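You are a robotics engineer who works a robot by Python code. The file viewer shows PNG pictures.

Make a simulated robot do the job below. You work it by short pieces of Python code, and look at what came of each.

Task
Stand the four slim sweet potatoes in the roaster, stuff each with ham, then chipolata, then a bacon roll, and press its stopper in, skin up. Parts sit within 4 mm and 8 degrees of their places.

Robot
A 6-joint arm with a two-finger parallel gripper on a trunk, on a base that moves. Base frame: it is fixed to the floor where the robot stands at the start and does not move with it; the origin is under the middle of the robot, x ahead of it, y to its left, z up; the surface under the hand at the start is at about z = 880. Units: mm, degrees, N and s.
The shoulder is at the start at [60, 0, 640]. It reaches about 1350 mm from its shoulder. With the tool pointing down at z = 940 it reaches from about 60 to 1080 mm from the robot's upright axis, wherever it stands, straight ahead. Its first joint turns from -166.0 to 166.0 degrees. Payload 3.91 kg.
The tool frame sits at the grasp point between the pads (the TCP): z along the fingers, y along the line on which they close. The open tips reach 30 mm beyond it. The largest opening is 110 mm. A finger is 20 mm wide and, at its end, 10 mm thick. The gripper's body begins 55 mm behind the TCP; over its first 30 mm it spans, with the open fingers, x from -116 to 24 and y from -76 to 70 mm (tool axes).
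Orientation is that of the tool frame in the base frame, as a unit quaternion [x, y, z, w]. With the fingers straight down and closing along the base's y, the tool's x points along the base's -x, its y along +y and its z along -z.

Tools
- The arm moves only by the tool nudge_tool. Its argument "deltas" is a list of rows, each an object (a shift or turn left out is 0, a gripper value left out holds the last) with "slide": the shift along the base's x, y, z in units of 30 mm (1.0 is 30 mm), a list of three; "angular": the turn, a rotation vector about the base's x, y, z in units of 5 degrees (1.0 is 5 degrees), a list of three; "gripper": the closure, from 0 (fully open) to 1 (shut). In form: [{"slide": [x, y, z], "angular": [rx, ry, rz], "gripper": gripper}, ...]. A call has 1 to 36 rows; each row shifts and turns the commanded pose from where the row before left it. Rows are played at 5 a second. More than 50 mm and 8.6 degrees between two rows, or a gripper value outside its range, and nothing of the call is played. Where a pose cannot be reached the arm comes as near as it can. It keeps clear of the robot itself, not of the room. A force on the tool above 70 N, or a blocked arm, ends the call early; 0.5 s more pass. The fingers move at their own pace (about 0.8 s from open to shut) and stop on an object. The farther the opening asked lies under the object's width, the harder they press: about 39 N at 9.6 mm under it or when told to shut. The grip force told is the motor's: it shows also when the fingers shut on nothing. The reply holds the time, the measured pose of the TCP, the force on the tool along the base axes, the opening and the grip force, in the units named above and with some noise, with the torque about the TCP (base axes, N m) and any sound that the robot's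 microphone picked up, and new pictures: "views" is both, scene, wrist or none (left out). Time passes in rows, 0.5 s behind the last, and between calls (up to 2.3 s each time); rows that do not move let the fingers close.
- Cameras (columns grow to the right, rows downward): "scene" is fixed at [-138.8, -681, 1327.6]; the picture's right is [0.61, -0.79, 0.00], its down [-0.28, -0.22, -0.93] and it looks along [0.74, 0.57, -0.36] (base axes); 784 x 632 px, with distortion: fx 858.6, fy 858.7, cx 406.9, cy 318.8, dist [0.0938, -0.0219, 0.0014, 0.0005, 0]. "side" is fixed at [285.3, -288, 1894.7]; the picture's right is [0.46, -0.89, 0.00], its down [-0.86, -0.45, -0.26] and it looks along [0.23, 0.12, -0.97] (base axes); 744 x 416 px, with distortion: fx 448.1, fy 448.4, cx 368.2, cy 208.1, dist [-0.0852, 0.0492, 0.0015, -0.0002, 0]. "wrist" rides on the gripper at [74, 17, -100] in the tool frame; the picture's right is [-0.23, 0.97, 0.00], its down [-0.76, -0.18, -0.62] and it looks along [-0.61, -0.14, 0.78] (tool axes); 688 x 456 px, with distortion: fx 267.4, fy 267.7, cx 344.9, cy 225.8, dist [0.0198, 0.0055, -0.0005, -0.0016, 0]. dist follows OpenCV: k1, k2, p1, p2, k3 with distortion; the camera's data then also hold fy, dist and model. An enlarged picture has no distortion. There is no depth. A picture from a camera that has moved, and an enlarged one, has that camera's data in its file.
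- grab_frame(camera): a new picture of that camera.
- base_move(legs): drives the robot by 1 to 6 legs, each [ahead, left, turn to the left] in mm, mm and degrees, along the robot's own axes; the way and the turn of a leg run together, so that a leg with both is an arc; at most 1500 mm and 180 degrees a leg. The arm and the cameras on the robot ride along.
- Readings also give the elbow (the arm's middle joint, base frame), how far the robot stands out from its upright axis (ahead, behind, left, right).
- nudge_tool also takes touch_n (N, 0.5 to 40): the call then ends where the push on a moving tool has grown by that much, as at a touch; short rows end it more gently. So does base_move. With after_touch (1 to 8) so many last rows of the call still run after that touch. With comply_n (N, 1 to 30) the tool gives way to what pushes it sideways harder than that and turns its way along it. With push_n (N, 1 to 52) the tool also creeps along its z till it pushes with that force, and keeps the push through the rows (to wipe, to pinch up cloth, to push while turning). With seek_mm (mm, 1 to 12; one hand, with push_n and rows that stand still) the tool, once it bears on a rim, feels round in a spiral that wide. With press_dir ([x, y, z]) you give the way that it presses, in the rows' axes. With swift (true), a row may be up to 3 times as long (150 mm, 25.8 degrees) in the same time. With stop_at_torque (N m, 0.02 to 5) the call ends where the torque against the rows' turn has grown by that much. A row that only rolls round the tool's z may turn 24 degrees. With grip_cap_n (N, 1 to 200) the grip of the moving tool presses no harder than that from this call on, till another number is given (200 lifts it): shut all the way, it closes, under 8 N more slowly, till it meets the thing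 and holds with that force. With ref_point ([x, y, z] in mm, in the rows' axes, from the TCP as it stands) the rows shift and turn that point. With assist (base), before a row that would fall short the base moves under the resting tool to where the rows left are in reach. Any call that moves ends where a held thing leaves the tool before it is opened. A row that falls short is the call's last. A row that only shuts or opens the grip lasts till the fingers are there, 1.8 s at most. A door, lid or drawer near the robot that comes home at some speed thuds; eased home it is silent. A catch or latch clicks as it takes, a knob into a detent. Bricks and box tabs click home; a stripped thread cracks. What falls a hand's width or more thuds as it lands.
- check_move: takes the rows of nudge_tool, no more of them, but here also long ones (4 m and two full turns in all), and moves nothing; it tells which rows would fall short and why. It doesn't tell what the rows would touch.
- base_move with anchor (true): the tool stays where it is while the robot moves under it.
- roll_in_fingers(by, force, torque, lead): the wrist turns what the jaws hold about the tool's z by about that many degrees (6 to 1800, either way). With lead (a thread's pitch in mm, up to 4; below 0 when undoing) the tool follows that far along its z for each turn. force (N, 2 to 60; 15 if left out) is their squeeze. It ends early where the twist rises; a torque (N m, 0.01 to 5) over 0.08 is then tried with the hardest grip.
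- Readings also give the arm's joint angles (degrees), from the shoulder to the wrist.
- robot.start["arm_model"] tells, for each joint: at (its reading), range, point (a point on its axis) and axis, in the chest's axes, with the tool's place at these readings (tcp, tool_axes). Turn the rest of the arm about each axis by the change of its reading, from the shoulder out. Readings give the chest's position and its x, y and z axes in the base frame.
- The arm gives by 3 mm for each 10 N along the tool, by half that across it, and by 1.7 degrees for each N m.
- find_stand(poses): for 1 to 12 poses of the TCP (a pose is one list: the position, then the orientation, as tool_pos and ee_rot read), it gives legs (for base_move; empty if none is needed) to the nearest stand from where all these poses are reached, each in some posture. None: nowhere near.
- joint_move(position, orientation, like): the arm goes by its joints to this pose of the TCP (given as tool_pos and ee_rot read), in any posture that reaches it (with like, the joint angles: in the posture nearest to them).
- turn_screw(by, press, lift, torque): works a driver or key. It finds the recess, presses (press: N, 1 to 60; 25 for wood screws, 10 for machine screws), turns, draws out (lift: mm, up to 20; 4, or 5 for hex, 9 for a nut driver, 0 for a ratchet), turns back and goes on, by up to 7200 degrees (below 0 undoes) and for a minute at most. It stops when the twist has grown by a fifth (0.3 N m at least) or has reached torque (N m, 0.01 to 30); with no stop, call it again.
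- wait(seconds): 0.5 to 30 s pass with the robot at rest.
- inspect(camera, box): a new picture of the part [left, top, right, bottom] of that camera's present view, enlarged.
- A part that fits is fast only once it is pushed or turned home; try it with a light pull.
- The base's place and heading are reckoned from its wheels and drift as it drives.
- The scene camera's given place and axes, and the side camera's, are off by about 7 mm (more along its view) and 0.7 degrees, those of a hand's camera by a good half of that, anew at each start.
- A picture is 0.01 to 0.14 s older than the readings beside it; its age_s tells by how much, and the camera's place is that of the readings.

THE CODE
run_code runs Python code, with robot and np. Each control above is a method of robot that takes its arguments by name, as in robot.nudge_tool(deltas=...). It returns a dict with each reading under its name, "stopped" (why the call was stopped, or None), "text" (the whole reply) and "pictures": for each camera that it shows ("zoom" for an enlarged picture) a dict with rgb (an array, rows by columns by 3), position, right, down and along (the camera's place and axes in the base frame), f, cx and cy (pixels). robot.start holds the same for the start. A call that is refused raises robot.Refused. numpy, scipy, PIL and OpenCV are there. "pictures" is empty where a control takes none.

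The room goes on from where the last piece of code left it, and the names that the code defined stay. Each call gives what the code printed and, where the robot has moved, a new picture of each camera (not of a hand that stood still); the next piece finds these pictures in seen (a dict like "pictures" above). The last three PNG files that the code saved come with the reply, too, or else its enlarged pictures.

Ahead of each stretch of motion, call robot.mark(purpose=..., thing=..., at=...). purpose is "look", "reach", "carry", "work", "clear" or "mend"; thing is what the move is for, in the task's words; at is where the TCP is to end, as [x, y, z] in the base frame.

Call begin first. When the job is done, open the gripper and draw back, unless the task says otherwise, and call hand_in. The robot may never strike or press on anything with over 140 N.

Request:
begin()

```text
The code runs in /workdir/runs/start0.
clock: 0.0
tool_pos: [542.1, 244.0, 1173.3]
ee_rot: [0.0, 1.0, 0.0, -0.001]
force: [-0.1, 0.3, 0.7]
moment: [-0.03, 0.02, -0.04]
gripper_width: 109.9
grasp_force: 0.0
joint angles: [-26.9, -3.8, 0.0, 83.1, 0.0, 100.6, 26.9]
elbow: [65.1, 4.5, 1234.8]
robot x, y, heading: [-1.3, -0.4, 0.1]
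stands out: [664.0, 305.0, 314.0, 305.0]
chest position: [60.3, 0.8, 639.6]
chest axes: [[1.0, 0.0, -0.0025], [0.0, 1.0, -0.0008], [0.0025, 0.0008, 1.0]]
at 0 s; pictures: scene, wrist, side
```

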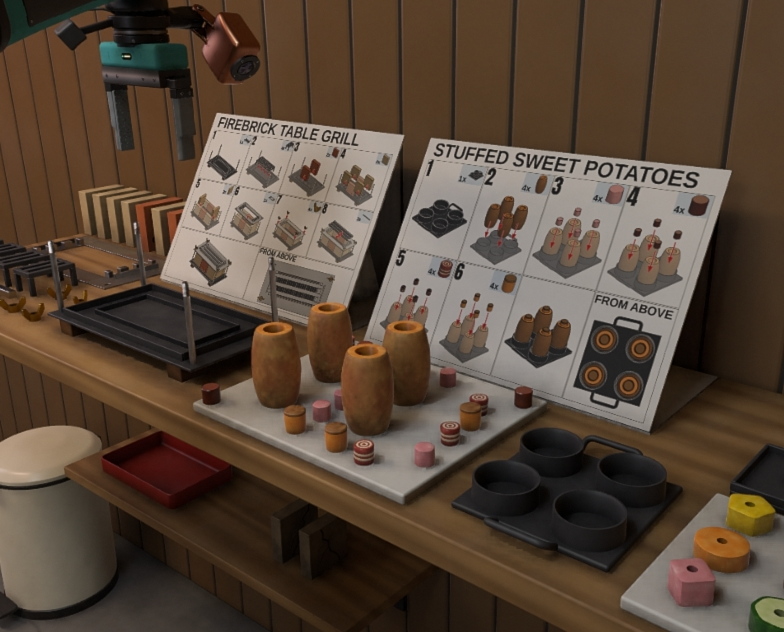

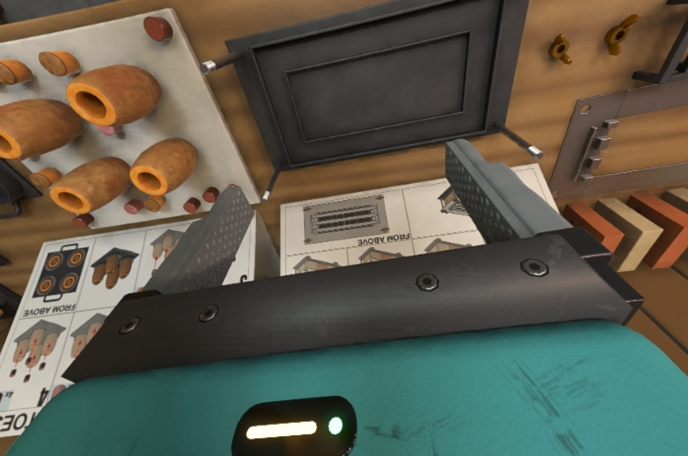

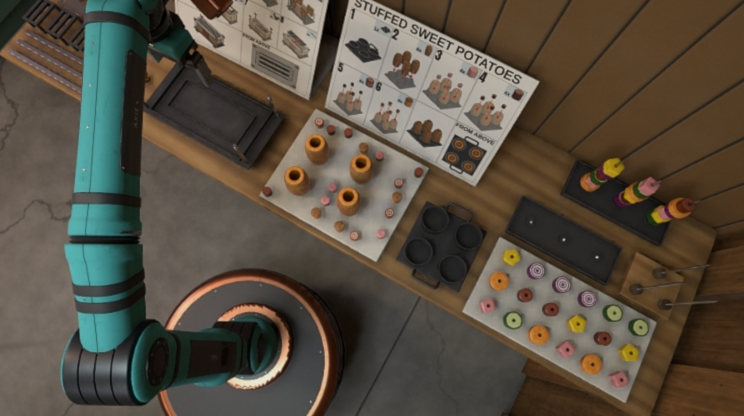

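```python
print(robot.start.keys())
print(robot.start['arm_model'])
r=robot.inspect(camera='scene', box=[400,130,740,430])
z=r['pictures']['zoom']; print({k:(v if k!='rgb' else v.shape) for k,v in z.items()})
r=robot.inspect(camera='scene', box=[180,280,560,520])
r=robot.inspect(camera='side', box=[250,100,500,300])
print(r['text'])
```

```text
dict_keys(['stopped', 'text', 'clock', 'tool_pos', 'ee_rot', 'force', 'moment', 'gripper_width', 'grasp_force', 'joint angles', 'elbow', 'robot x, y, heading', 'stands out', 'chest position', 'chest axes', 'pictures', 'arm_model'])
{'at': [-26.88, -3.76, 0.0, 83.07, 0.0, 100.6, 26.9], 'range': [[-164.0, 164.0], [-84.0, 118.0], [0.0, 0.0], [2.0, 147.0], [-164.0, 164.0], [-115.0, 115.0], [-172.0, 172.0]], 'point': [[-1.2, -0.4, -149.3], [-1.6, -0.5, 0.7], [-12.4, -5.9, 178.1], [3.5, 2.4, 595.2], [149.1, 76.2, 673.6], [475.1, 241.5, 743.5], [475.3, 241.6, 673.5]], 'axis': [[0.0025, 0.0008, -1.0], [-0.4521, 0.892, -0.0004], [0.0, 0.0, 0.0], [-0.4521, 0.892, -0.0004], [0.876, 0.4441, 0.188], [-0.4521, 0.892, -0.0004], [0.0039, 0.0015, -1.0]], 'slides': [False, False, False, False, False, False, False], 'tcp': [475.9, 241.8, 538.5], 'tool_axes': [[-1.0, 0.0003, -0.0039], [0.0003, 1.0, 0.0015], [0.0039, 0.0015, -1.0]]}
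{'position': array([-138.8, -681. , 1327.6]), 'right': array([ 0.6114, -0.7913,  0.    ]), 'down': array([-0.282 , -0.2179, -0.9343]), 'along': array([ 0.7394,  0.5712, -0.3564]), 'f': 1826.5, 'cx': 49.8, 'cy': 400.1, 'age_s': 0.05, 'rgb': (636, 784, 3)}
2.06 times; it has an f, cx and cy of its own
at 0 s; pictures: 002_zoom.png, 003_zoom.png, 004_zoom.png
```

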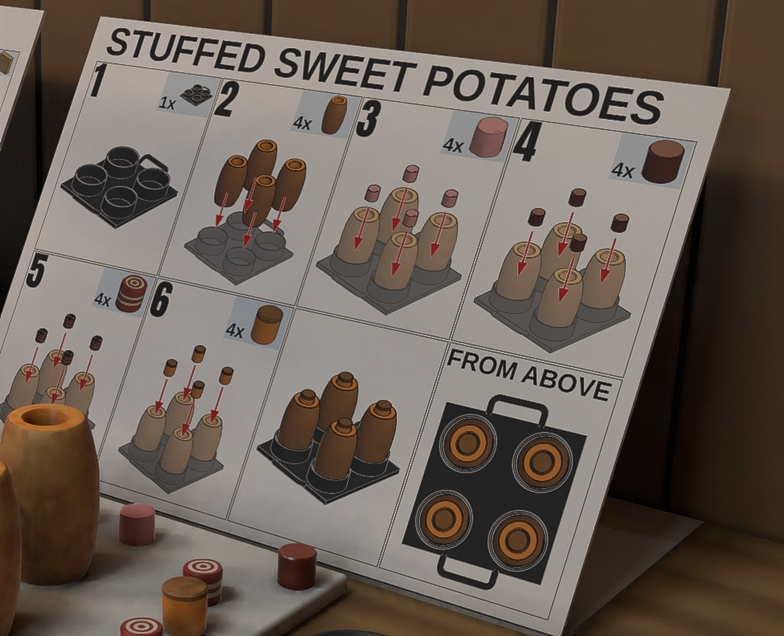

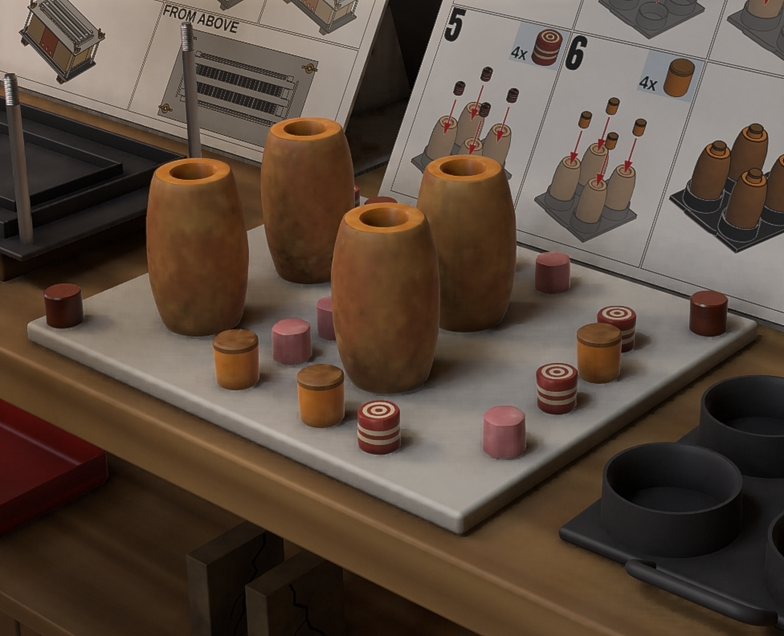

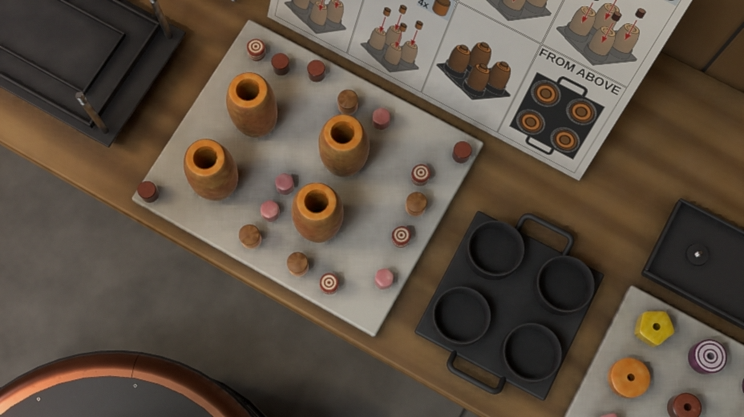

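```python
r=robot.inspect(camera='scene', box=[490,280,590,380])
r=robot.inspect(camera='scene', box=[400,245,530,375])
r=robot.inspect(camera='scene', box=[565,290,685,420])
```

```text
at 0 s; pictures: 005_zoom.png, 006_zoom.png, 007_zoom.png
```

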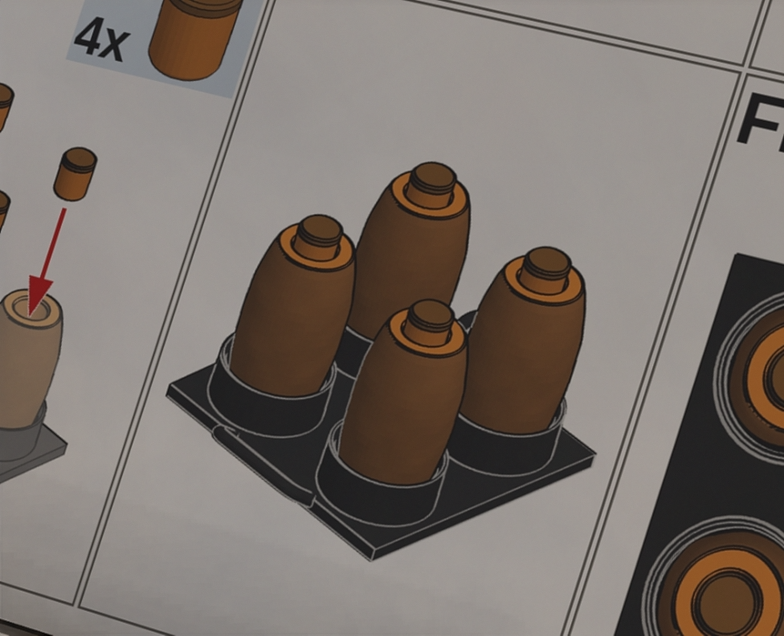

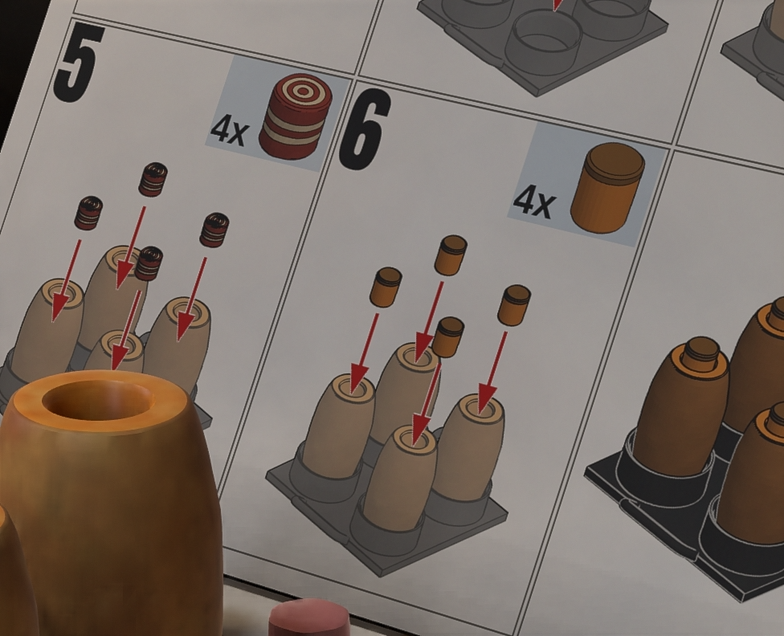

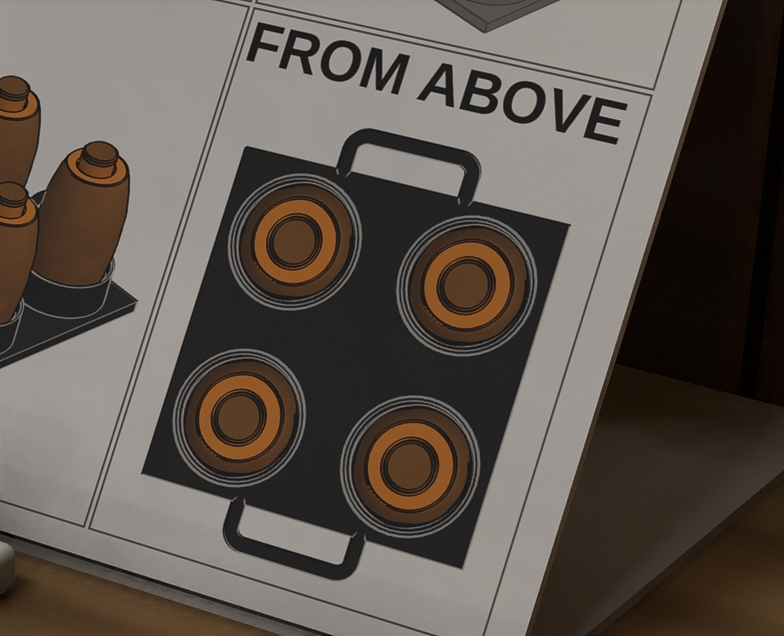

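```python
import cv2, pickle
from PIL import Image
Z={}
def zoom(name,cam,box):
    r=robot.inspect(camera=cam, box=box); Z[name]=r['pictures']['zoom']; 
    z=Z[name]; print(name,z['rgb'].shape,z['f'],z['cx'],z['cy'],r['text'].split('\n')[-1]); return z
zoom('sA','side',[255,100,385,200])
zoom('sB','side',[295,160,435,265])
zoom('sC','side',[385,195,500,295])
print({k:(v if k!='rgb' else v.shape) for k,v in robot.start['pictures']['wrist'].items()})
print({k:(v if k!='rgb' else v.shape) for k,v in robot.start['pictures']['side'].items()})
```

```text
sA (417, 744, 3) 1846.5 572.9 450.1 4.12 times; it has an f, cx and cy of its own
sB (417, 744, 3) 1774.0 384.6 191.0 3.96 times; it has an f, cx and cy of its own
sC (417, 744, 3) 1852.6 62.1 54.7 4.13 times; it has an f, cx and cy of its own
{'position': array([ 468. ,  260.4, 1275.8]), 'right': array([ 2.269e-01,  9.739e-01, -5.000e-04]), 'down': array([ 0.7628, -0.1774,  0.6218]), 'along': array([ 0.6056, -0.1415, -0.7832]), 'f': 267.4, 'cx': 344.9, 'cy': 225.8, 'fy': 267.7, 'dist': array([ 0.0198,  0.0055, -0.0005, -0.0016,  0.    ]), 'model': 'radial', 'age_s': 0.037, 'rgb': (456, 688, 3)}
{'position': array([ 285.3, -288. , 1894.7]), 'right': array([ 0.4624, -0.8867,  0.    ]), 'down': array([-0.8563, -0.4465, -0.2595]), 'along': array([ 0.2301,  0.12  , -0.9657]), 'f': 448.1, 'cx': 368.2, 'cy': 208.1, 'fy': 448.4, 'dist': array([-0.0852,  0.0492,  0.0015, -0.0002,  0.    ]), 'model': 'radial', 'age_s': 0.072, 'rgb': (416, 744, 3)}
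at 0 s; pictures: 008_zoom.png, 009_zoom.png, 010_zoom.png
```

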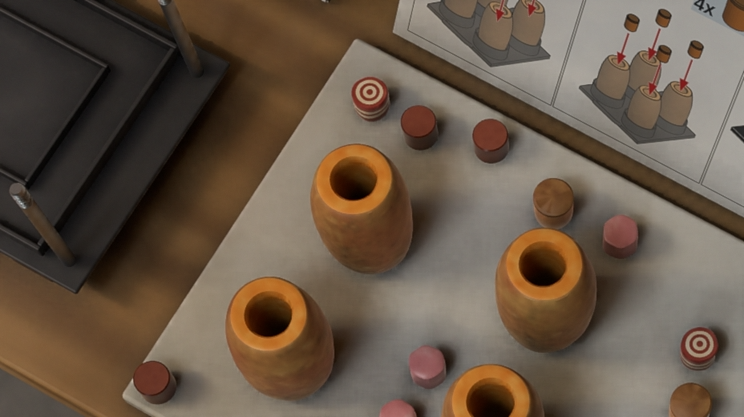

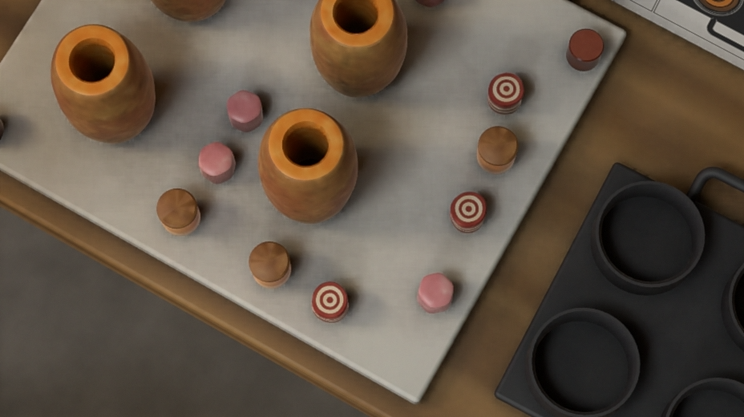

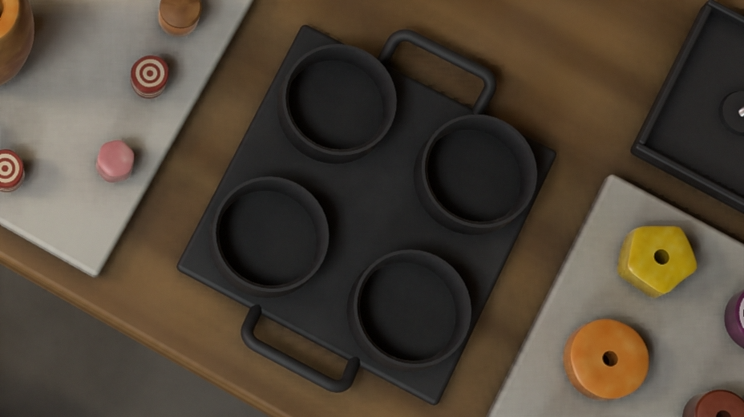

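```python
zoom('cA','scene',[190,290,370,435])
zoom('cB','scene',[320,300,560,500])
zoom('cC','scene',[445,400,690,590])
```

```text
cA (636, 784, 3) 3762.3 945.4 127.2 4.38 times; it has an f, cx and cy of its own
cB (636, 784, 3) 2744.6 286.7 60.0 3.20 times; it has an f, cx and cy of its own
cC (636, 784, 3) 2778.4 -122.0 -246.0 3.24 times; it has an f, cx and cy of its own
at 0 s; pictures: 011_zoom.png, 012_zoom.png, 013_zoom.png
```

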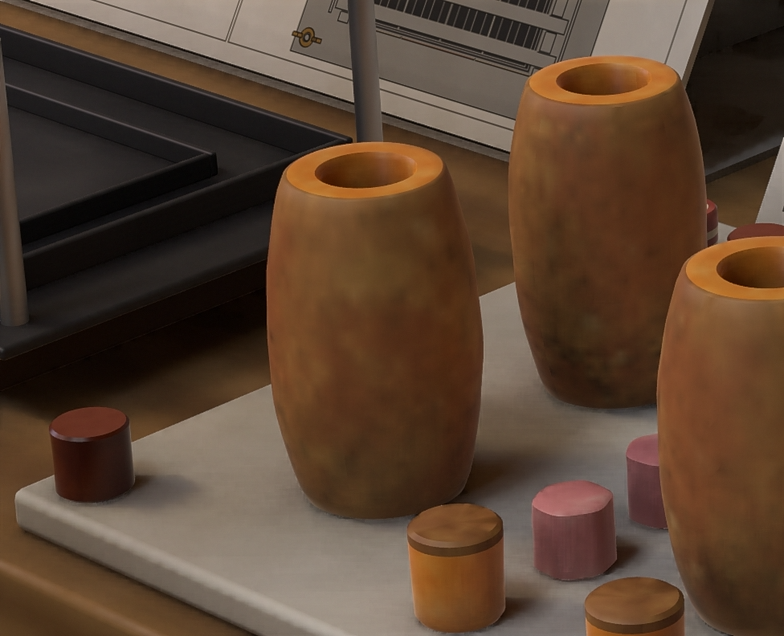

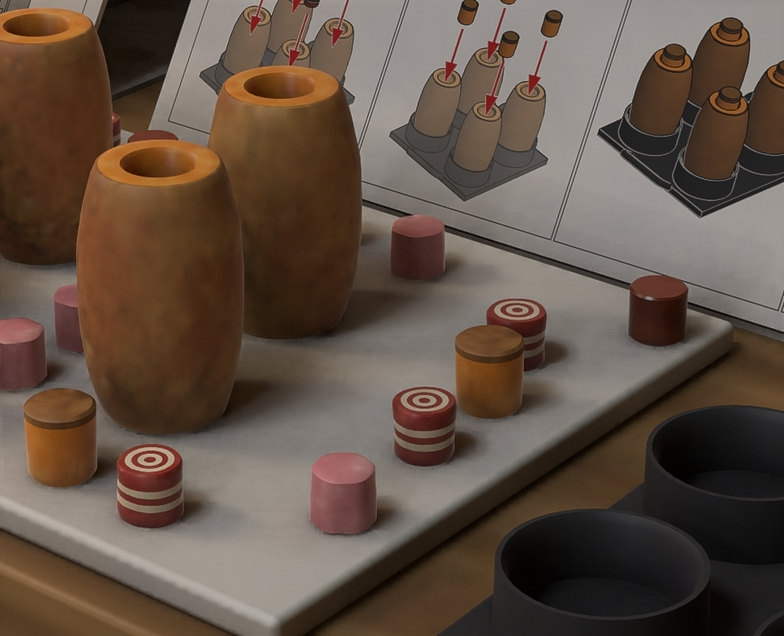

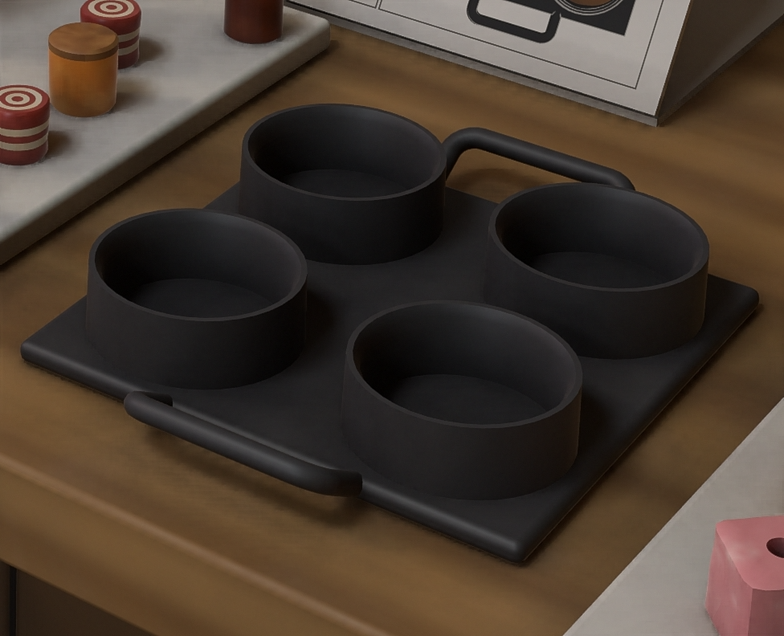

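```python
zoom('w0A','wrist',[0,0,280,240])
zoom('w0B','wrist',[30,120,240,240])
zoom('sD','side',[310,175,400,250])
```

```text
w0A (452, 688, 3) 513.9 668.6 425.0 1.92 times; it has an f, cx and cy of its own
w0B (452, 688, 3) 924.7 1047.2 382.8 3.46 times; it has an f, cx and cy of its own
sD (417, 744, 3) 2487.5 445.4 184.0 5.55 times; it has an f, cx and cy of its own
at 0 s; pictures: 014_zoom.png, 015_zoom.png, 016_zoom.png
```

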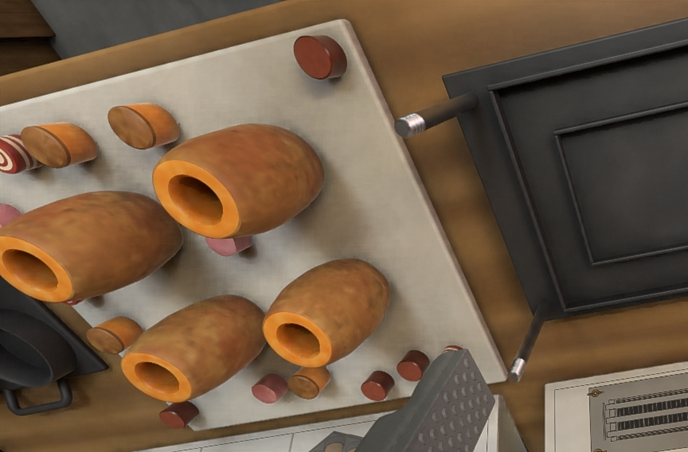

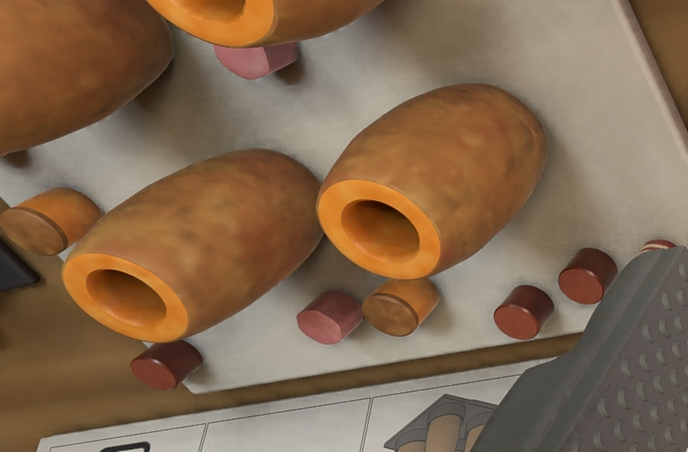

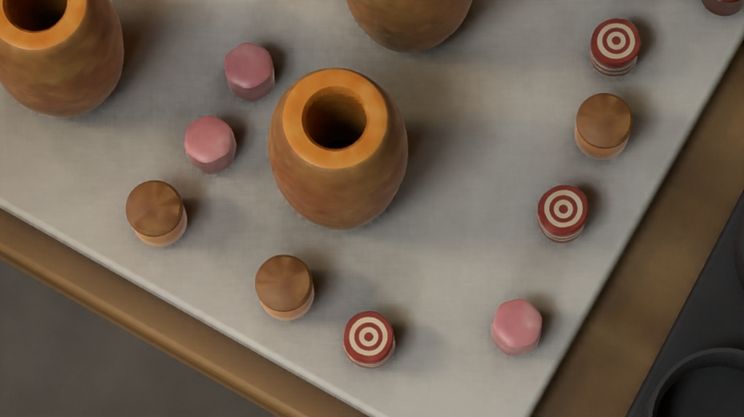

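```python
from scipy.spatial.transform import Rotation as Rot
from scipy.optimize import least_squares
np.set_printoptions(precision=1,suppress=True,linewidth=150)
def camR(c): 
    M=np.array([c['right'],c['down'],c['along']],float).T
    U,_,Vt=np.linalg.svd(M); return U@Vt
def ray(c,u,v):
    d=camR(c)@np.array([(u-c['cx'])/c['f'],(v-c['cy'])/c['f'],1]); return np.array(c['position'],float), d/np.linalg.norm(d)
def proj(c,P):
    q=(np.atleast_2d(P)-c['position'])@camR(c); return np.c_[q[:,0]/q[:,2]*c['f']+c['cx'], q[:,1]/q[:,2]*c['f']+c['cy']]
def onz(c,u,v,z):
    o,d=ray(c,u,v); return o+d*(z-o[2])/d[2]
def tri(obs):
    A=np.zeros((3,3));b=np.zeros(3); rs=[]
    for n,u,v in obs:
        o,d=ray(Z[n],u,v); M=np.eye(3)-np.outer(d,d); A+=M;b+=M@o; rs.append((o,M))
    P=np.linalg.solve(A,b); return P,[np.linalg.norm(M@(P-o)) for o,M in rs]
O={'P1':[('sA',268,313),('cA',365,170),('w0A',196,199)],
'P2':[('sA',353,178),('cA',603,80),('w0B',379,229)],
'P3':[('sA',545,264),('cB',280,86),('w0B',126,298)],
'P4':[('sB',306,144),('cB',159,162),('w0A',30,270)],
'C1':[('sA',152,379),('cA',90,423),('w0A',313,57)],
'B1':[('sA',370,92)],
'C2':[('sA',418,121),('w0B',581,283)],
'C3':[('sA',490,135),('w0B',517,320)],
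'S1':[('sA',553,195),('w0B',390,314)],
'H1':[('sA',621,231),('cB',417,225),('w0B',321,324)],
'C4':[('sB',586,43),('cB',658,287),('w0B',155,372)],
'B2':[('sB',506,88),('cB',516,309)],
'S2':[('sB',497,144),('cB',489,339),('w0B',33,231)],
'B3':[('sB',468,208),('cB',424,398)],
'H2':[('sB',436,290),('cB',343,465)],
'B4':[('sB',329,299),('cB',150,458)],
'S3':[('sB',269,260),('cB',60,404),('w0A',44,146)],
'S4':[('sB',177,207),('cA',455,525),('w0A',130,127)],
'H3':[('sB',215,158),('cA',572,497)],
'H4':[('sB',244,106)],
'R1':[('sC',340,98),('cC',344,151)],'R2':[('sC',480,170),('cC',599,236)],'R3':[('sC',271,233),('cC',198,264)],'R4':[('sC',413,307),('cC',464,363)]}
for k,o in O.items():
    if len(o)>1:
        P,r=tri(o); print(k,P,np.array(r), [tri([o[i],o[j]])[0] for i,j in [(0,1),(0,2),(1,2)]] if len(o)==3 else '')
```

```text
P1 [489.5  -4.5 976.1] [9.2 7.3 6.9] [array([499.7,   6.8, 962.4]), array([488.9,  -1.1, 989.3]), array([484.1, -12.9, 973.1])]
P2 [577.   -7.6 976.4] [9.5 7.4 6.8] [array([588.8,   4.2, 962.4]), array([574.4,  -4.2, 989.6]), array([572.8, -15.1, 973.5])]
P3 [ 580.9 -120.6  977.3] [8.9 7.1 6.7] [array([ 592.3, -112. ,  964. ]), array([ 578.9, -116.3,  988.4]), array([ 576.2, -128. ,  975.3])]
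P4 [ 501.2 -130.8  977.2] [8.8 7.1 6.9] [array([ 511.4, -122.7,  964.1]), array([ 500.2, -126. ,  988.4]), array([ 495.6, -139.5,  975.2])]
C1 [442.6  56.9 902.5] [9.1 6.4 6.4] [array([451.5,  69. , 888.6]), array([442.9,  59.3, 918.8]), array([437.6,  49.9, 899.5])]
C2 [645.2   1.8 918.6] [4.9 4.9] 
C3 [657.  -38.8 918.1] [4.8 4.8] 
S1 [638.2 -89.2 924.1] [5.3 5.3] 
H1 [ 642.7 -137.1  904.5] [9.7 6.4 6.7] [array([ 655.6, -128.5,  890.7]), array([ 639.2, -131.9,  916.9]), array([ 638.4, -144. ,  902.6])]
C4 [ 649.  -237.1  905.9] [10.6  7.1  7.3] [array([ 663.3, -230. ,  890.9]), array([ 645.2, -230. ,  918.6]), array([ 644.1, -244.8,  904.3])]
B2 [ 615.3 -199.8  891.6] [2.2 2.2] 
S2 [ 567.9 -218.3  911.4] [10.   7.   7.1] [array([ 580.3, -211.2,  897. ]), array([ 565.5, -211.4,  923.8]), array([ 562.8, -226.4,  909.9])]
B3 [ 539.  -213.   891.9] [2.2 2.2] 
H2 [ 486.7 -218.4  891.4] [1.8 1.8] 
B4 [ 453.5 -165.7  890.8] [1.4 1.4] 
S3 [ 446.3 -133.1  910.5] [9.6 7.  7.4] [array([ 456.6, -124.5,  895.7]), array([ 446.2, -127.6,  923.7]), array([ 440. , -141.9,  908.7])]
S4 [449.4 -71.6 910. ] [9.6 7.1 7.2] [array([459.5, -61.5, 895. ]), array([449.5, -66.9, 924.1]), array([443.4, -80. , 907.7])]
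H3 [497.2 -65.8 889.3] [1. 1.] 
R1 [ 576.  -314.6  889.3] [2.8 2.8] 
R2 [ 574.9 -401.5  889.9] [3.6 3.6] 
R3 [ 489.7 -313.3  888.6] [2.5 2.5] 
R4 [ 489. -400.  889.] [3.2 3.2]
at 0 s; pictures: none, as the robot has not moved
```

```python
zoom('cF','scene',[40,0,280,180])
zoom('sF','side',[130,0,260,100])
r=robot.grab_frame(camera='wrist'); print(r.keys(), r['text']); print({k:(v if k!='rgb' else v.shape) for k,v in r['pictures']['wrist'].items()})
zoom('cF2','scene',[85,70,215,175])
```

```text
cF (636, 784, 3) 2858.8 1201.2 1069.8 3.33 times; it has an f, cx and cy of its own
sF (417, 744, 3) 1759.9 1069.8 845.6 3.93 times; it has an f, cx and cy of its own
dict_keys(['stopped', 'text', 'taken', 'pictures']) taken
{'position': array([ 468. ,  260.4, 1275.8]), 'right': array([ 0.2,  1. , -0. ]), 'down': array([ 0.8, -0.2,  0.6]), 'along': array([ 0.6, -0.1, -0.8]), 'f': 267.4, 'cx': 344.9, 'cy': 225.8, 'fy': 267.7, 'dist': array([ 0.,  0., -0., -0.,  0.]), 'model': 'radial', 'age_s': 0.037, 'rgb': (456, 688, 3)}
cF2 (636, 784, 3) 5240.7 1940.5 1502.8 6.10 times; it has an f, cx and cy of its own
at 0 s; pictures: 017_zoom.png, 018_zoom.png, 020_zoom.png
```

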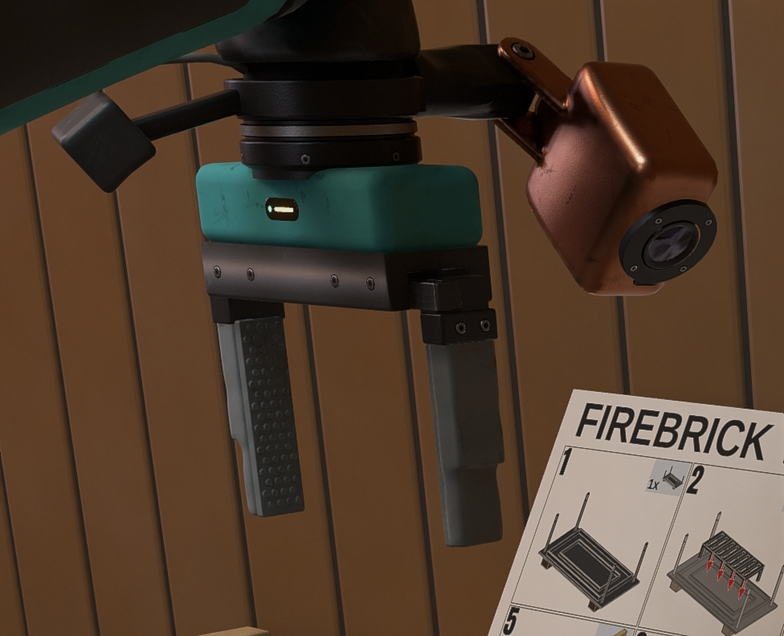

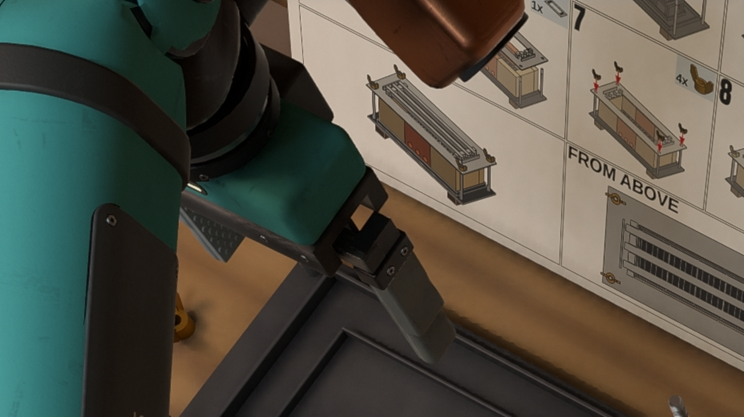

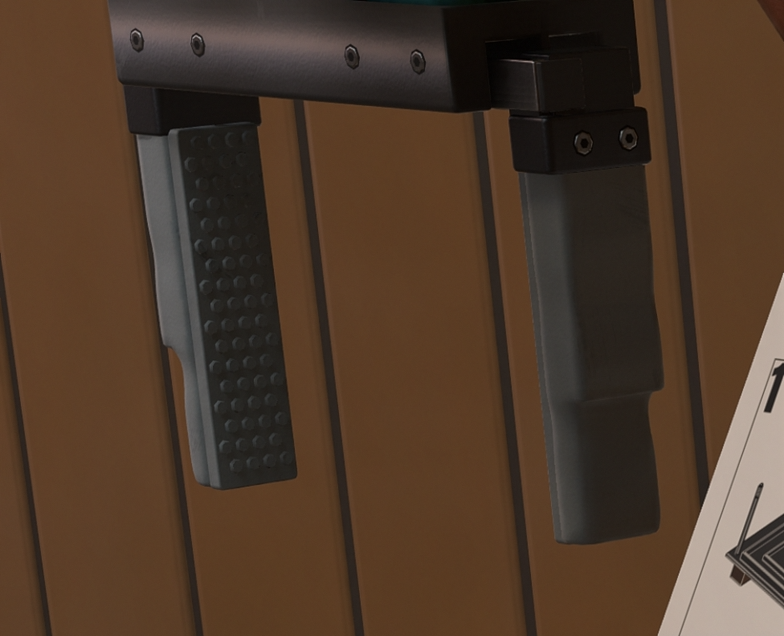

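```python
zoom('w0F1','wrist',[420,120,570,250])
zoom('w0F2','wrist',[140,170,290,300])
zoom('sF','side',[130,0,260,100])
```

```text
w0F1 (452, 688, 3) 935.0 -175.7 367.7 3.50 times; it has an f, cx and cy of its own
w0F2 (452, 688, 3) 933.8 791.3 194.0 3.49 times; it has an f, cx and cy of its own
sF (417, 744, 3) 1759.9 1069.8 845.6 3.93 times; it has an f, cx and cy of its own
at 0 s; pictures: 021_zoom.png, 022_zoom.png, 023_zoom.png
```

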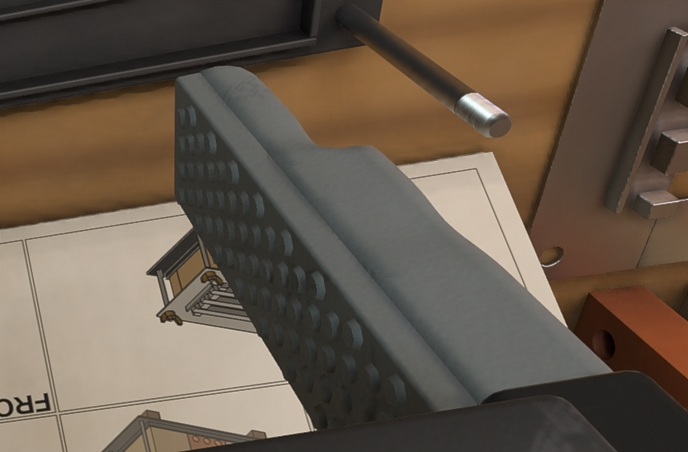

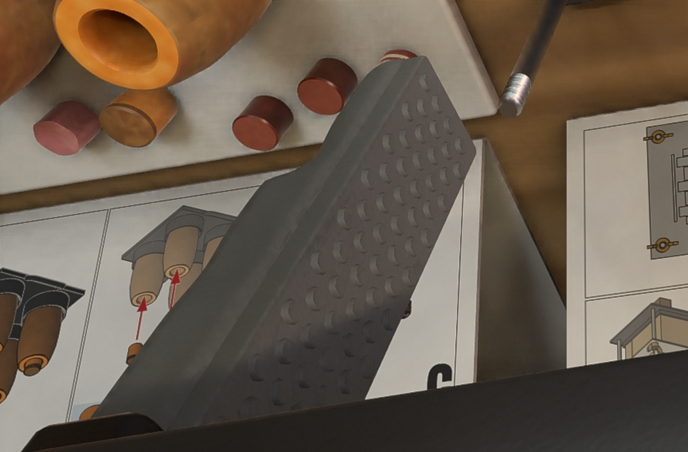

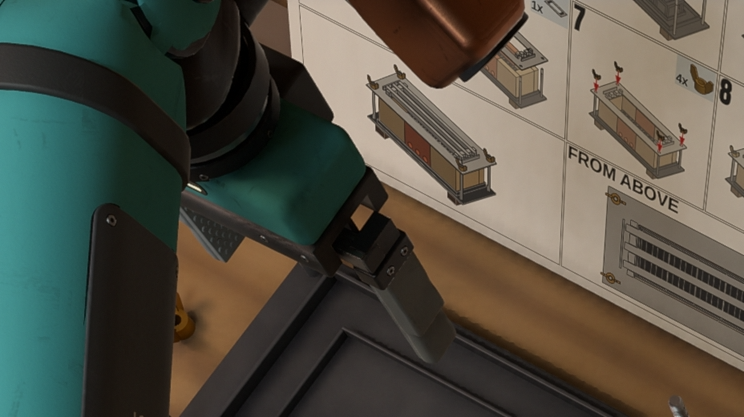

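```python
def undist_pic(p):
    K=np.array([[p['f'],0,p['cx']],[0,p.get('fy',p['f']),p['cy']],[0,0,1]])
    return K,np.array(p['dist'],float)
for nm,cam in [('c0','scene'),('s0','side'),('w0','wrist')]:
    Z[nm]=robot.start['pictures'][cam]
def und(c,u,v):
    if 'dist' not in c: return u,v
    K,D=undist_pic(c); q=cv2.undistortPoints(np.array([[[u,v]]],float),K,D)[0,0]
    return q[0]*c['f']+c['cx'], q[1]*c['f']+c['cy']
O['cardTR']=[('c0',*und(Z['c0'],731,170)),('s0',*und(Z['s0'],538.5,81.5))]
O['cardBR']=[('cC',657,126),('s0',*und(Z['s0'],475,186))]
O['cardBL']=[('sA',393,33),('w0F2',483,139)]
T0=np.array(robot.start['tool_pos']); R0=Rot.from_quat(robot.start['ee_rot']).as_matrix()
known=[('cF2',219,490,(10,55,30)),('cF2',297,478,(-10,55,30)),('cF2',555,541,(10,-55,30)),('cF2',660,530,(-10,-64,30)),
('sF',456,334,(-10,-64,30)),('sF',432,365,(10,-64,30)),
('w0F1',175,79,(10,55,30)),('w0F1',176,200,(-10,55,30)),('w0F2',426,56,(10,-55,30)),('w0F2',476,152,(-10,-55,30))]
for n,u,v,p in known:
    P=T0+R0@np.array(p); q=proj(Z[n],P)[0]; dist=(P-Z[n]['position'])@Z[n]['along']
    print(n,p,q,(u,v),(np.array([u,v])-q)/Z[n]['f']*dist)
def corr(c,x):
    d=dict(c); Rm=Rot.from_rotvec(np.radians(x[3:6])).as_matrix()@camR(c)
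    d['position']=np.array(c['position'])+x[:3]; d['right'],d['down'],d['along']=Rm.T; return d
names=[k for k in O if len(O[k])>1]
idx={'c':0,'s':1,'w':2}
def res(x):
    r=[];C={n:corr(Z[n],x[6*idx[n[0]]:6*idx[n[0]]+6]) for n in Z}
    for i,k in enumerate(names):
        P=x[18+3*i:21+3*i]
        for n,u,v in O[k]: r+=list((proj(C[n],P)[0]-[u,v])/1.0)
    for n,u,v,p in known: r+=list((proj(C[n],T0+R0@np.array(p))[0]-[u,v])/3)
    r+=list(x[0:3]/5)+list(x[3:6]/.45)+list(x[6:9]/5)+list(x[9:12]/.45)+list(x[12:15]/3)+list(x[15:18]/.25)
    for grp in ['P','C','S','H','B','R']:
        zs=np.array([x[20+3*i] for i,k in enumerate(names) if k[0]==grp]); r+=list((zs-zs.mean())/0.3)
    return np.array(r)
x0=np.r_[np.zeros(18),np.concatenate([tri(O[k])[0] for k in names])]
s=least_squares(res,x0); np.set_printoptions(precision=2)
print(s.cost,s.x[:18].reshape(3,6))
sd=np.sqrt(np.diag(np.linalg.inv(s.jac.T@s.jac)))
POS={}
for i,k in enumerate(names): POS[k]=s.x[18+3*i:21+3*i]; print(k,POS[k],sd[18+3*i:21+3*i])
CX=s.x[:18].reshape(3,6)
POS['B1']=onz(corr(Z['sA'],CX[1]),370,92,POS['B2'][2]); POS['H4']=onz(corr(Z['sB'],CX[1]),244,106,POS['H3'][2]); print(POS['B1'],POS['H4'])
```

```text
cF2 (10, 55, 30) [233.1 425.4] (219, 490) [-3.  13.8]
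cF2 (-10, 55, 30) [311.8 413.6] (297, 478) [-3.2 14. ]
cF2 (10, -55, 30) [562.7 480.1] (555, 541) [-1.6 12.3]
cF2 (-10, -64, 30) [670.1 471.5] (660, 530) [-2.1 11.9]
sF (-10, -64, 30) [461.1 339.7] (456, 334) [-2.5 -2.7]
sF (10, -64, 30) [438.4 372.8] (432, 365) [-3.  -3.7]
w0F1 (10, 55, 30) [180.3  92.3] (175, 79) [-0.8 -1.9]
w0F1 (-10, 55, 30) [179.8 210.1] (176, 200) [-0.6 -1.6]
w0F2 (10, -55, 30) [455.2  66.3] (426, 56) [-4.8 -1.7]
w0F2 (-10, -55, 30) [505.7 162.1] (476, 152) [-5.2 -1.8]
22.826807305537507 [[ 4.66  6.48 -2.41  0.76 -0.12 -0.25]
 [-3.23 -3.62  4.3  -0.09  0.2  -0.31]
 [ 4.08  2.02 -3.7  -0.16 -0.11  0.22]]
P1 [490.71  -4.04 980.18] [0.74 0.82 0.77]
P2 [577.7   -7.29 980.32] [0.75 0.82 0.75]
P3 [ 581.72 -120.01  980.24] [0.97 1.13 0.8 ]
P4 [ 502.14 -130.42  980.17] [0.99 1.16 0.82]
C1 [444.2   57.46 908.95] [0.74 0.79 0.94]
C2 [649.27  -0.88 908.9 ] [0.97 0.96 1.  ]
C3 [661.14 -41.96 908.84] [1.04 1.07 1.  ]
S1 [642.13 -93.2  914.53] [1.09 1.17 1.03]
H1 [ 642.96 -136.1   908.68] [1.14 1.24 1.01]
C4 [ 649.21 -236.36  908.89] [1.34 1.52 1.01]
B2 [ 602.72 -206.44  909.55] [1.33 1.43 1.1 ]
S2 [ 568.54 -217.5   914.53] [1.23 1.43 1.03]
B3 [ 527.93 -219.14  909.64] [1.28 1.44 1.1 ]
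H2 [ 476.72 -224.06  908.98] [1.26 1.44 1.06]
B4 [ 443.97 -172.91  909.53] [1.18 1.33 1.1 ]
S3 [ 447.34 -132.42  914.49] [1.07 1.2  1.02]
S4 [450.47 -70.76 914.45] [0.95 1.04 0.99]
H3 [487.41 -75.07 908.79] [0.99 1.1  1.02]
R1 [ 563.65 -318.63  906.24] [1.5  1.71 1.22]
R2 [ 562.05 -403.76  906.22] [1.67 1.95 1.24]
R3 [ 478.49 -317.34  906.17] [1.45 1.7  1.23]
R4 [ 477.16 -402.24  906.12] [1.63 1.93 1.25]
cardTR [ 833.79 -376.82 1143.73] [3.12 2.26 1.63]
cardBR [ 688.5  -371.28  878.36] [3.28 2.19 2.02]
cardBL [703.44  47.58 884.41] [1.14 0.98 1.46]
[652.89  32.75 909.55] [522.97 -74.96 908.79]
at 0 s; pictures: none, as the robot has not moved
```

```python
RD=Rot.from_quat([0,1,0,0])
def Ryaw(y): return Rot.from_euler('z',y,degrees=True)*RD
CMD={'p':np.array(robot.start['tool_pos'],float),'yaw':0.0,'w':110.0}
LOG=[]
def plan(wps,start=None,vmax=200,acc=450,vend=None):
    """wps: dicts p, r(blend), v(speed limit on the leg to it), yaw, w (reached at that waypoint). gives samples (p,yaw,w)"""
    st=start or CMD
    P=[np.array(st['p'],float)]+[np.array(w['p'],float) for w in wps]
    n=len(P); pts=[P[0]]; par=[0.0]
    def line(a,b,ta,tb):
        m=max(2,int(np.linalg.norm(b-a)/0.5))
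        for t in np.linspace(0,1,m+1)[1:]: pts.append(a+(b-a)*t); par.append(ta+(tb-ta)*t)
    cur=P[0];tc=0
    for i in range(1,n):
        r=wps[i-1].get('r',0) if i<n-1 else 0
        if np.isscalar(r): r=(r,r)
        if r[0]>0:
            L0=np.linalg.norm(P[i]-P[i-1]);L1=np.linalg.norm(P[i+1]-P[i])
            r0=min(r[0],np.linalg.norm(P[i]-cur)); r1=min(r[1],L1*(0.5 if i<n-2 else 1))
            a=P[i]+(P[i-1]-P[i])*r0/L0; b=P[i]+(P[i+1]-P[i])*r1/L1
            ta=i-r0/L0; tb=i+r1/L1
            if np.linalg.norm(a-cur)>1e-6: line(cur,a,tc,ta)
            for t in np.linspace(0,1,int((r0+r1)/0.5)+2)[1:]:
                pts.append((1-t)**2*a+2*t*(1-t)*P[i]+t*t*b); par.append(ta+(i-ta)*2*t if t<.5 else i+(tb-i)*(2*t-1))
            cur=b;tc=tb
        else:
            if np.linalg.norm(P[i]-cur)>1e-6: line(cur,P[i],tc,i)
            cur=P[i];tc=i
    pts=np.array(pts);par=np.array(par)
    ds=np.maximum(np.linalg.norm(np.diff(pts,axis=0),axis=1),1e-9); S=np.r_[0,np.cumsum(ds)]
    Sk=np.interp(np.arange(n),par,S)
    def chan(key):
        ks=[0.0];vs=[st[key]]
        for i,w in enumerate(wps):
            if key in w: ks.append(Sk[i+1]);vs.append(w[key])
        return np.interp(S,ks,vs)
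    Y=chan('yaw');W=chan('w')
    v=np.array([wps[min(int(np.ceil(t-1e-9))-1 if t>0 else 0,n-2)].get('v',vmax) for t in par],float)
    T=np.diff(pts,axis=0)/ds[:,None]; k=np.r_[0,np.linalg.norm(np.diff(T,axis=0),axis=1)/ds[1:],0]
    v=np.minimum(v,np.sqrt(600/np.maximum(k,1e-9)))
    dy=np.abs(np.diff(Y))/ds; v=np.minimum(v,40/np.maximum(np.maximum(np.r_[dy,0],np.r_[0,dy]),1e-9))
    v[0]=0;v[-1]=0
    for i in range(1,len(v)): v[i]=min(v[i],np.sqrt(v[i-1]**2+2*acc*ds[i-1]))
    for i in range(len(v)-2,-1,-1): v[i]=min(v[i],np.sqrt(v[i+1]**2+2*acc*0.6*ds[i]))
    t=np.r_[0,np.cumsum(2*ds/(v[1:]+v[:-1]))]; N=max(1,int(np.ceil(t[-1]/0.2)))
    ts=np.linspace(0,t[-1],N+1)[1:]
    return [dict(p=np.array([np.interp(x,t,pts[:,j]) for j in range(3)]),yaw=float(np.interp(x,t,Y)),w=float(np.interp(x,t,W))) for x in ts]
def torows(sm):
    rows=[];pv=CMD
    for q in sm:
        rows.append({'slide':[float(a) for a in (q['p']-pv['p'])/30],'angular':[0,0,float((q['yaw']-pv['yaw'])/5)],'gripper':float(np.clip(1-q['w']/110,0,1))}); pv=q
    return rows
def tilt(r):
    return (Rot.from_quat(r['ee_rot'])*Ryaw(CMD['yaw']).inv()).as_rotvec(degrees=True)
def run(sm,**kw):
    global LAST
    r=robot.nudge_tool(deltas=torows(sm),**kw); CMD.update({k:sm[-1][k] for k in ('p','yaw','w')}); LAST=r; LOG.append((dict(CMD),{k:v for k,v in r.items() if k!='pictures'}))
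    print(len(sm),'rows; cmd',CMD['p'],round(CMD['yaw'],1),'meas',r['tool_pos'],'rot err',tilt(r),'F',r['force'],'w',r['gripper_width'],'g',r['grasp_force'],'stopped',r['stopped'],[l for l in r['text'].split('\n') if 'sound' in l or 'heard' in l])
    return r
def hold(q,n=1,**kw): return [dict(q,**kw) for _ in range(n)]
tgt=np.r_[POS['P3'][:2],1035]
sm=plan([dict(p=tgt+[0,0,45],r=(150,45),w=80),dict(p=tgt)])
for q in sm: print(q)
print(robot.check_move(deltas=torows(sm))['text'])
```

```text
{'p': array([ 542.92,  236.48, 1171.37]), 'yaw': 0.0, 'w': 109.3192179140376}
{'p': array([ 545.37,  213.94, 1165.59]), 'yaw': 0.0, 'w': 107.27752016235114}
{'p': array([ 549.15,  179.19, 1156.69]), 'yaw': 0.0, 'w': 104.1303783443598}
{'p': array([ 553.06,  143.31, 1147.49]), 'yaw': 0.0, 'w': 100.88130333744522}
{'p': array([ 556.96,  107.44, 1138.3 ]), 'yaw': 0.0, 'w': 97.63222833053062}
{'p': array([ 560.87,   71.56, 1129.1 ]), 'yaw': 0.0, 'w': 94.38315332361599}
{'p': array([ 564.77,   35.69, 1119.91]), 'yaw': 0.0, 'w': 91.13407831670136}
{'p': array([ 568.67,   -0.1 , 1110.38]), 'yaw': 0.0, 'w': 87.88500330978675}
{'p': array([ 572.51,  -35.41, 1099.2 ]), 'yaw': 0.0, 'w': 84.63592830287214}
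{'p': array([ 576.25,  -69.74, 1085.31]), 'yaw': 0.0, 'w': 81.38685329595758}
{'p': array([ 579.31,  -97.92, 1068.97]), 'yaw': 0.0, 'w': 80.0}
{'p': array([ 581.1 , -114.32, 1052.54]), 'yaw': 0.0, 'w': 80.0}
{'p': array([ 581.67, -119.62, 1039.66]), 'yaw': 0.0, 'w': 80.0}
{'p': array([ 581.72, -120.01, 1035.  ]), 'yaw': 0.0, 'w': 80.0}
every row is in reach
at 0 s; pictures: scene, wrist, side
```

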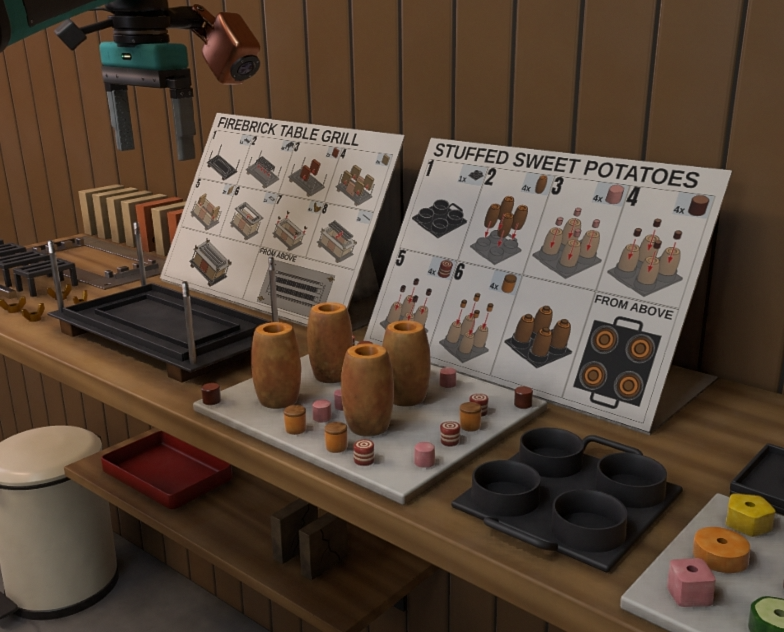

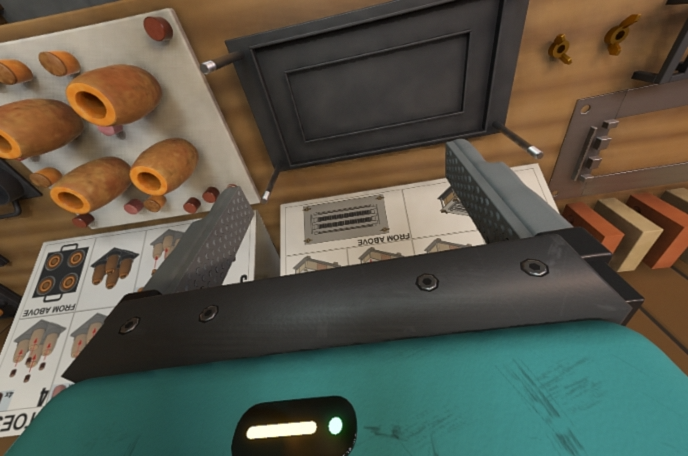

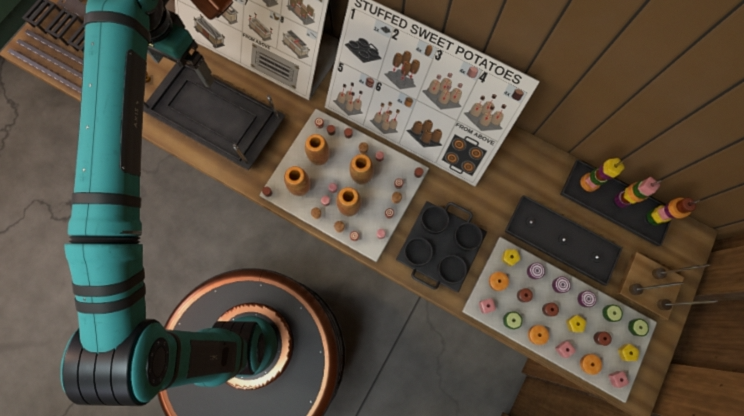

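```python
robot.mark(purpose='reach',thing='first sweet potato',at=[581.7,-120,952])
r=run(sm,views='wrist'); print(r['text'])
print({k:(v if k!='rgb' else v.shape) for k,v in r['pictures']['wrist'].items()})
```

```text
14 rows; cmd [ 581.72 -120.01 1035.  ] 0.0 meas [579.6, -121.3, 1036.9] rot err [-0.11 -0.23  0.  ] F [-0.6, -0.3, 0.1] w 80.8 g 0.0 stopped None []
clock: 4.0
tool_pos: [579.6, -121.3, 1036.9]
ee_rot: [0.0, 1.0, -0.001, 0.002]
force: [-0.6, -0.3, 0.1]
moment: [0.0, 0.01, 0.02]
gripper_width: 80.8
grasp_force: 0.0
joint angles: [13.2, -6.2, 0.0, 100.0, 0.0, 85.9, -13.2]
elbow: [43.0, 3.8, 1230.5]
joints allow a turn about the tool's z of: [180.0, -160.0]
robot x, y, heading: [-1.3, -0.4, 0.1]
stands out: [702.0, 305.0, 305.0, 305.0]
chest position: [61.4, -0.2, 638.2]
chest axes: [[1.0, 0.0, -0.0024], [0.0, 1.0, 0.0003], [0.0024, -0.0003, 1.0]]
{'position': array([ 505.8, -104.9, 1138.3]), 'right': array([0.23, 0.97, 0.  ]), 'down': array([ 0.76, -0.18,  0.63]), 'along': array([ 0.61, -0.14, -0.78]), 'f': 267.4, 'cx': 344.9, 'cy': 225.8, 'fy': 267.7, 'dist': array([ 0.02,  0.01, -0.  , -0.  ,  0.  ]), 'model': 'radial', 'age_s': 0.025, 'rgb': (456, 688, 3)}
at 4 s; pictures: scene, wrist, side
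```

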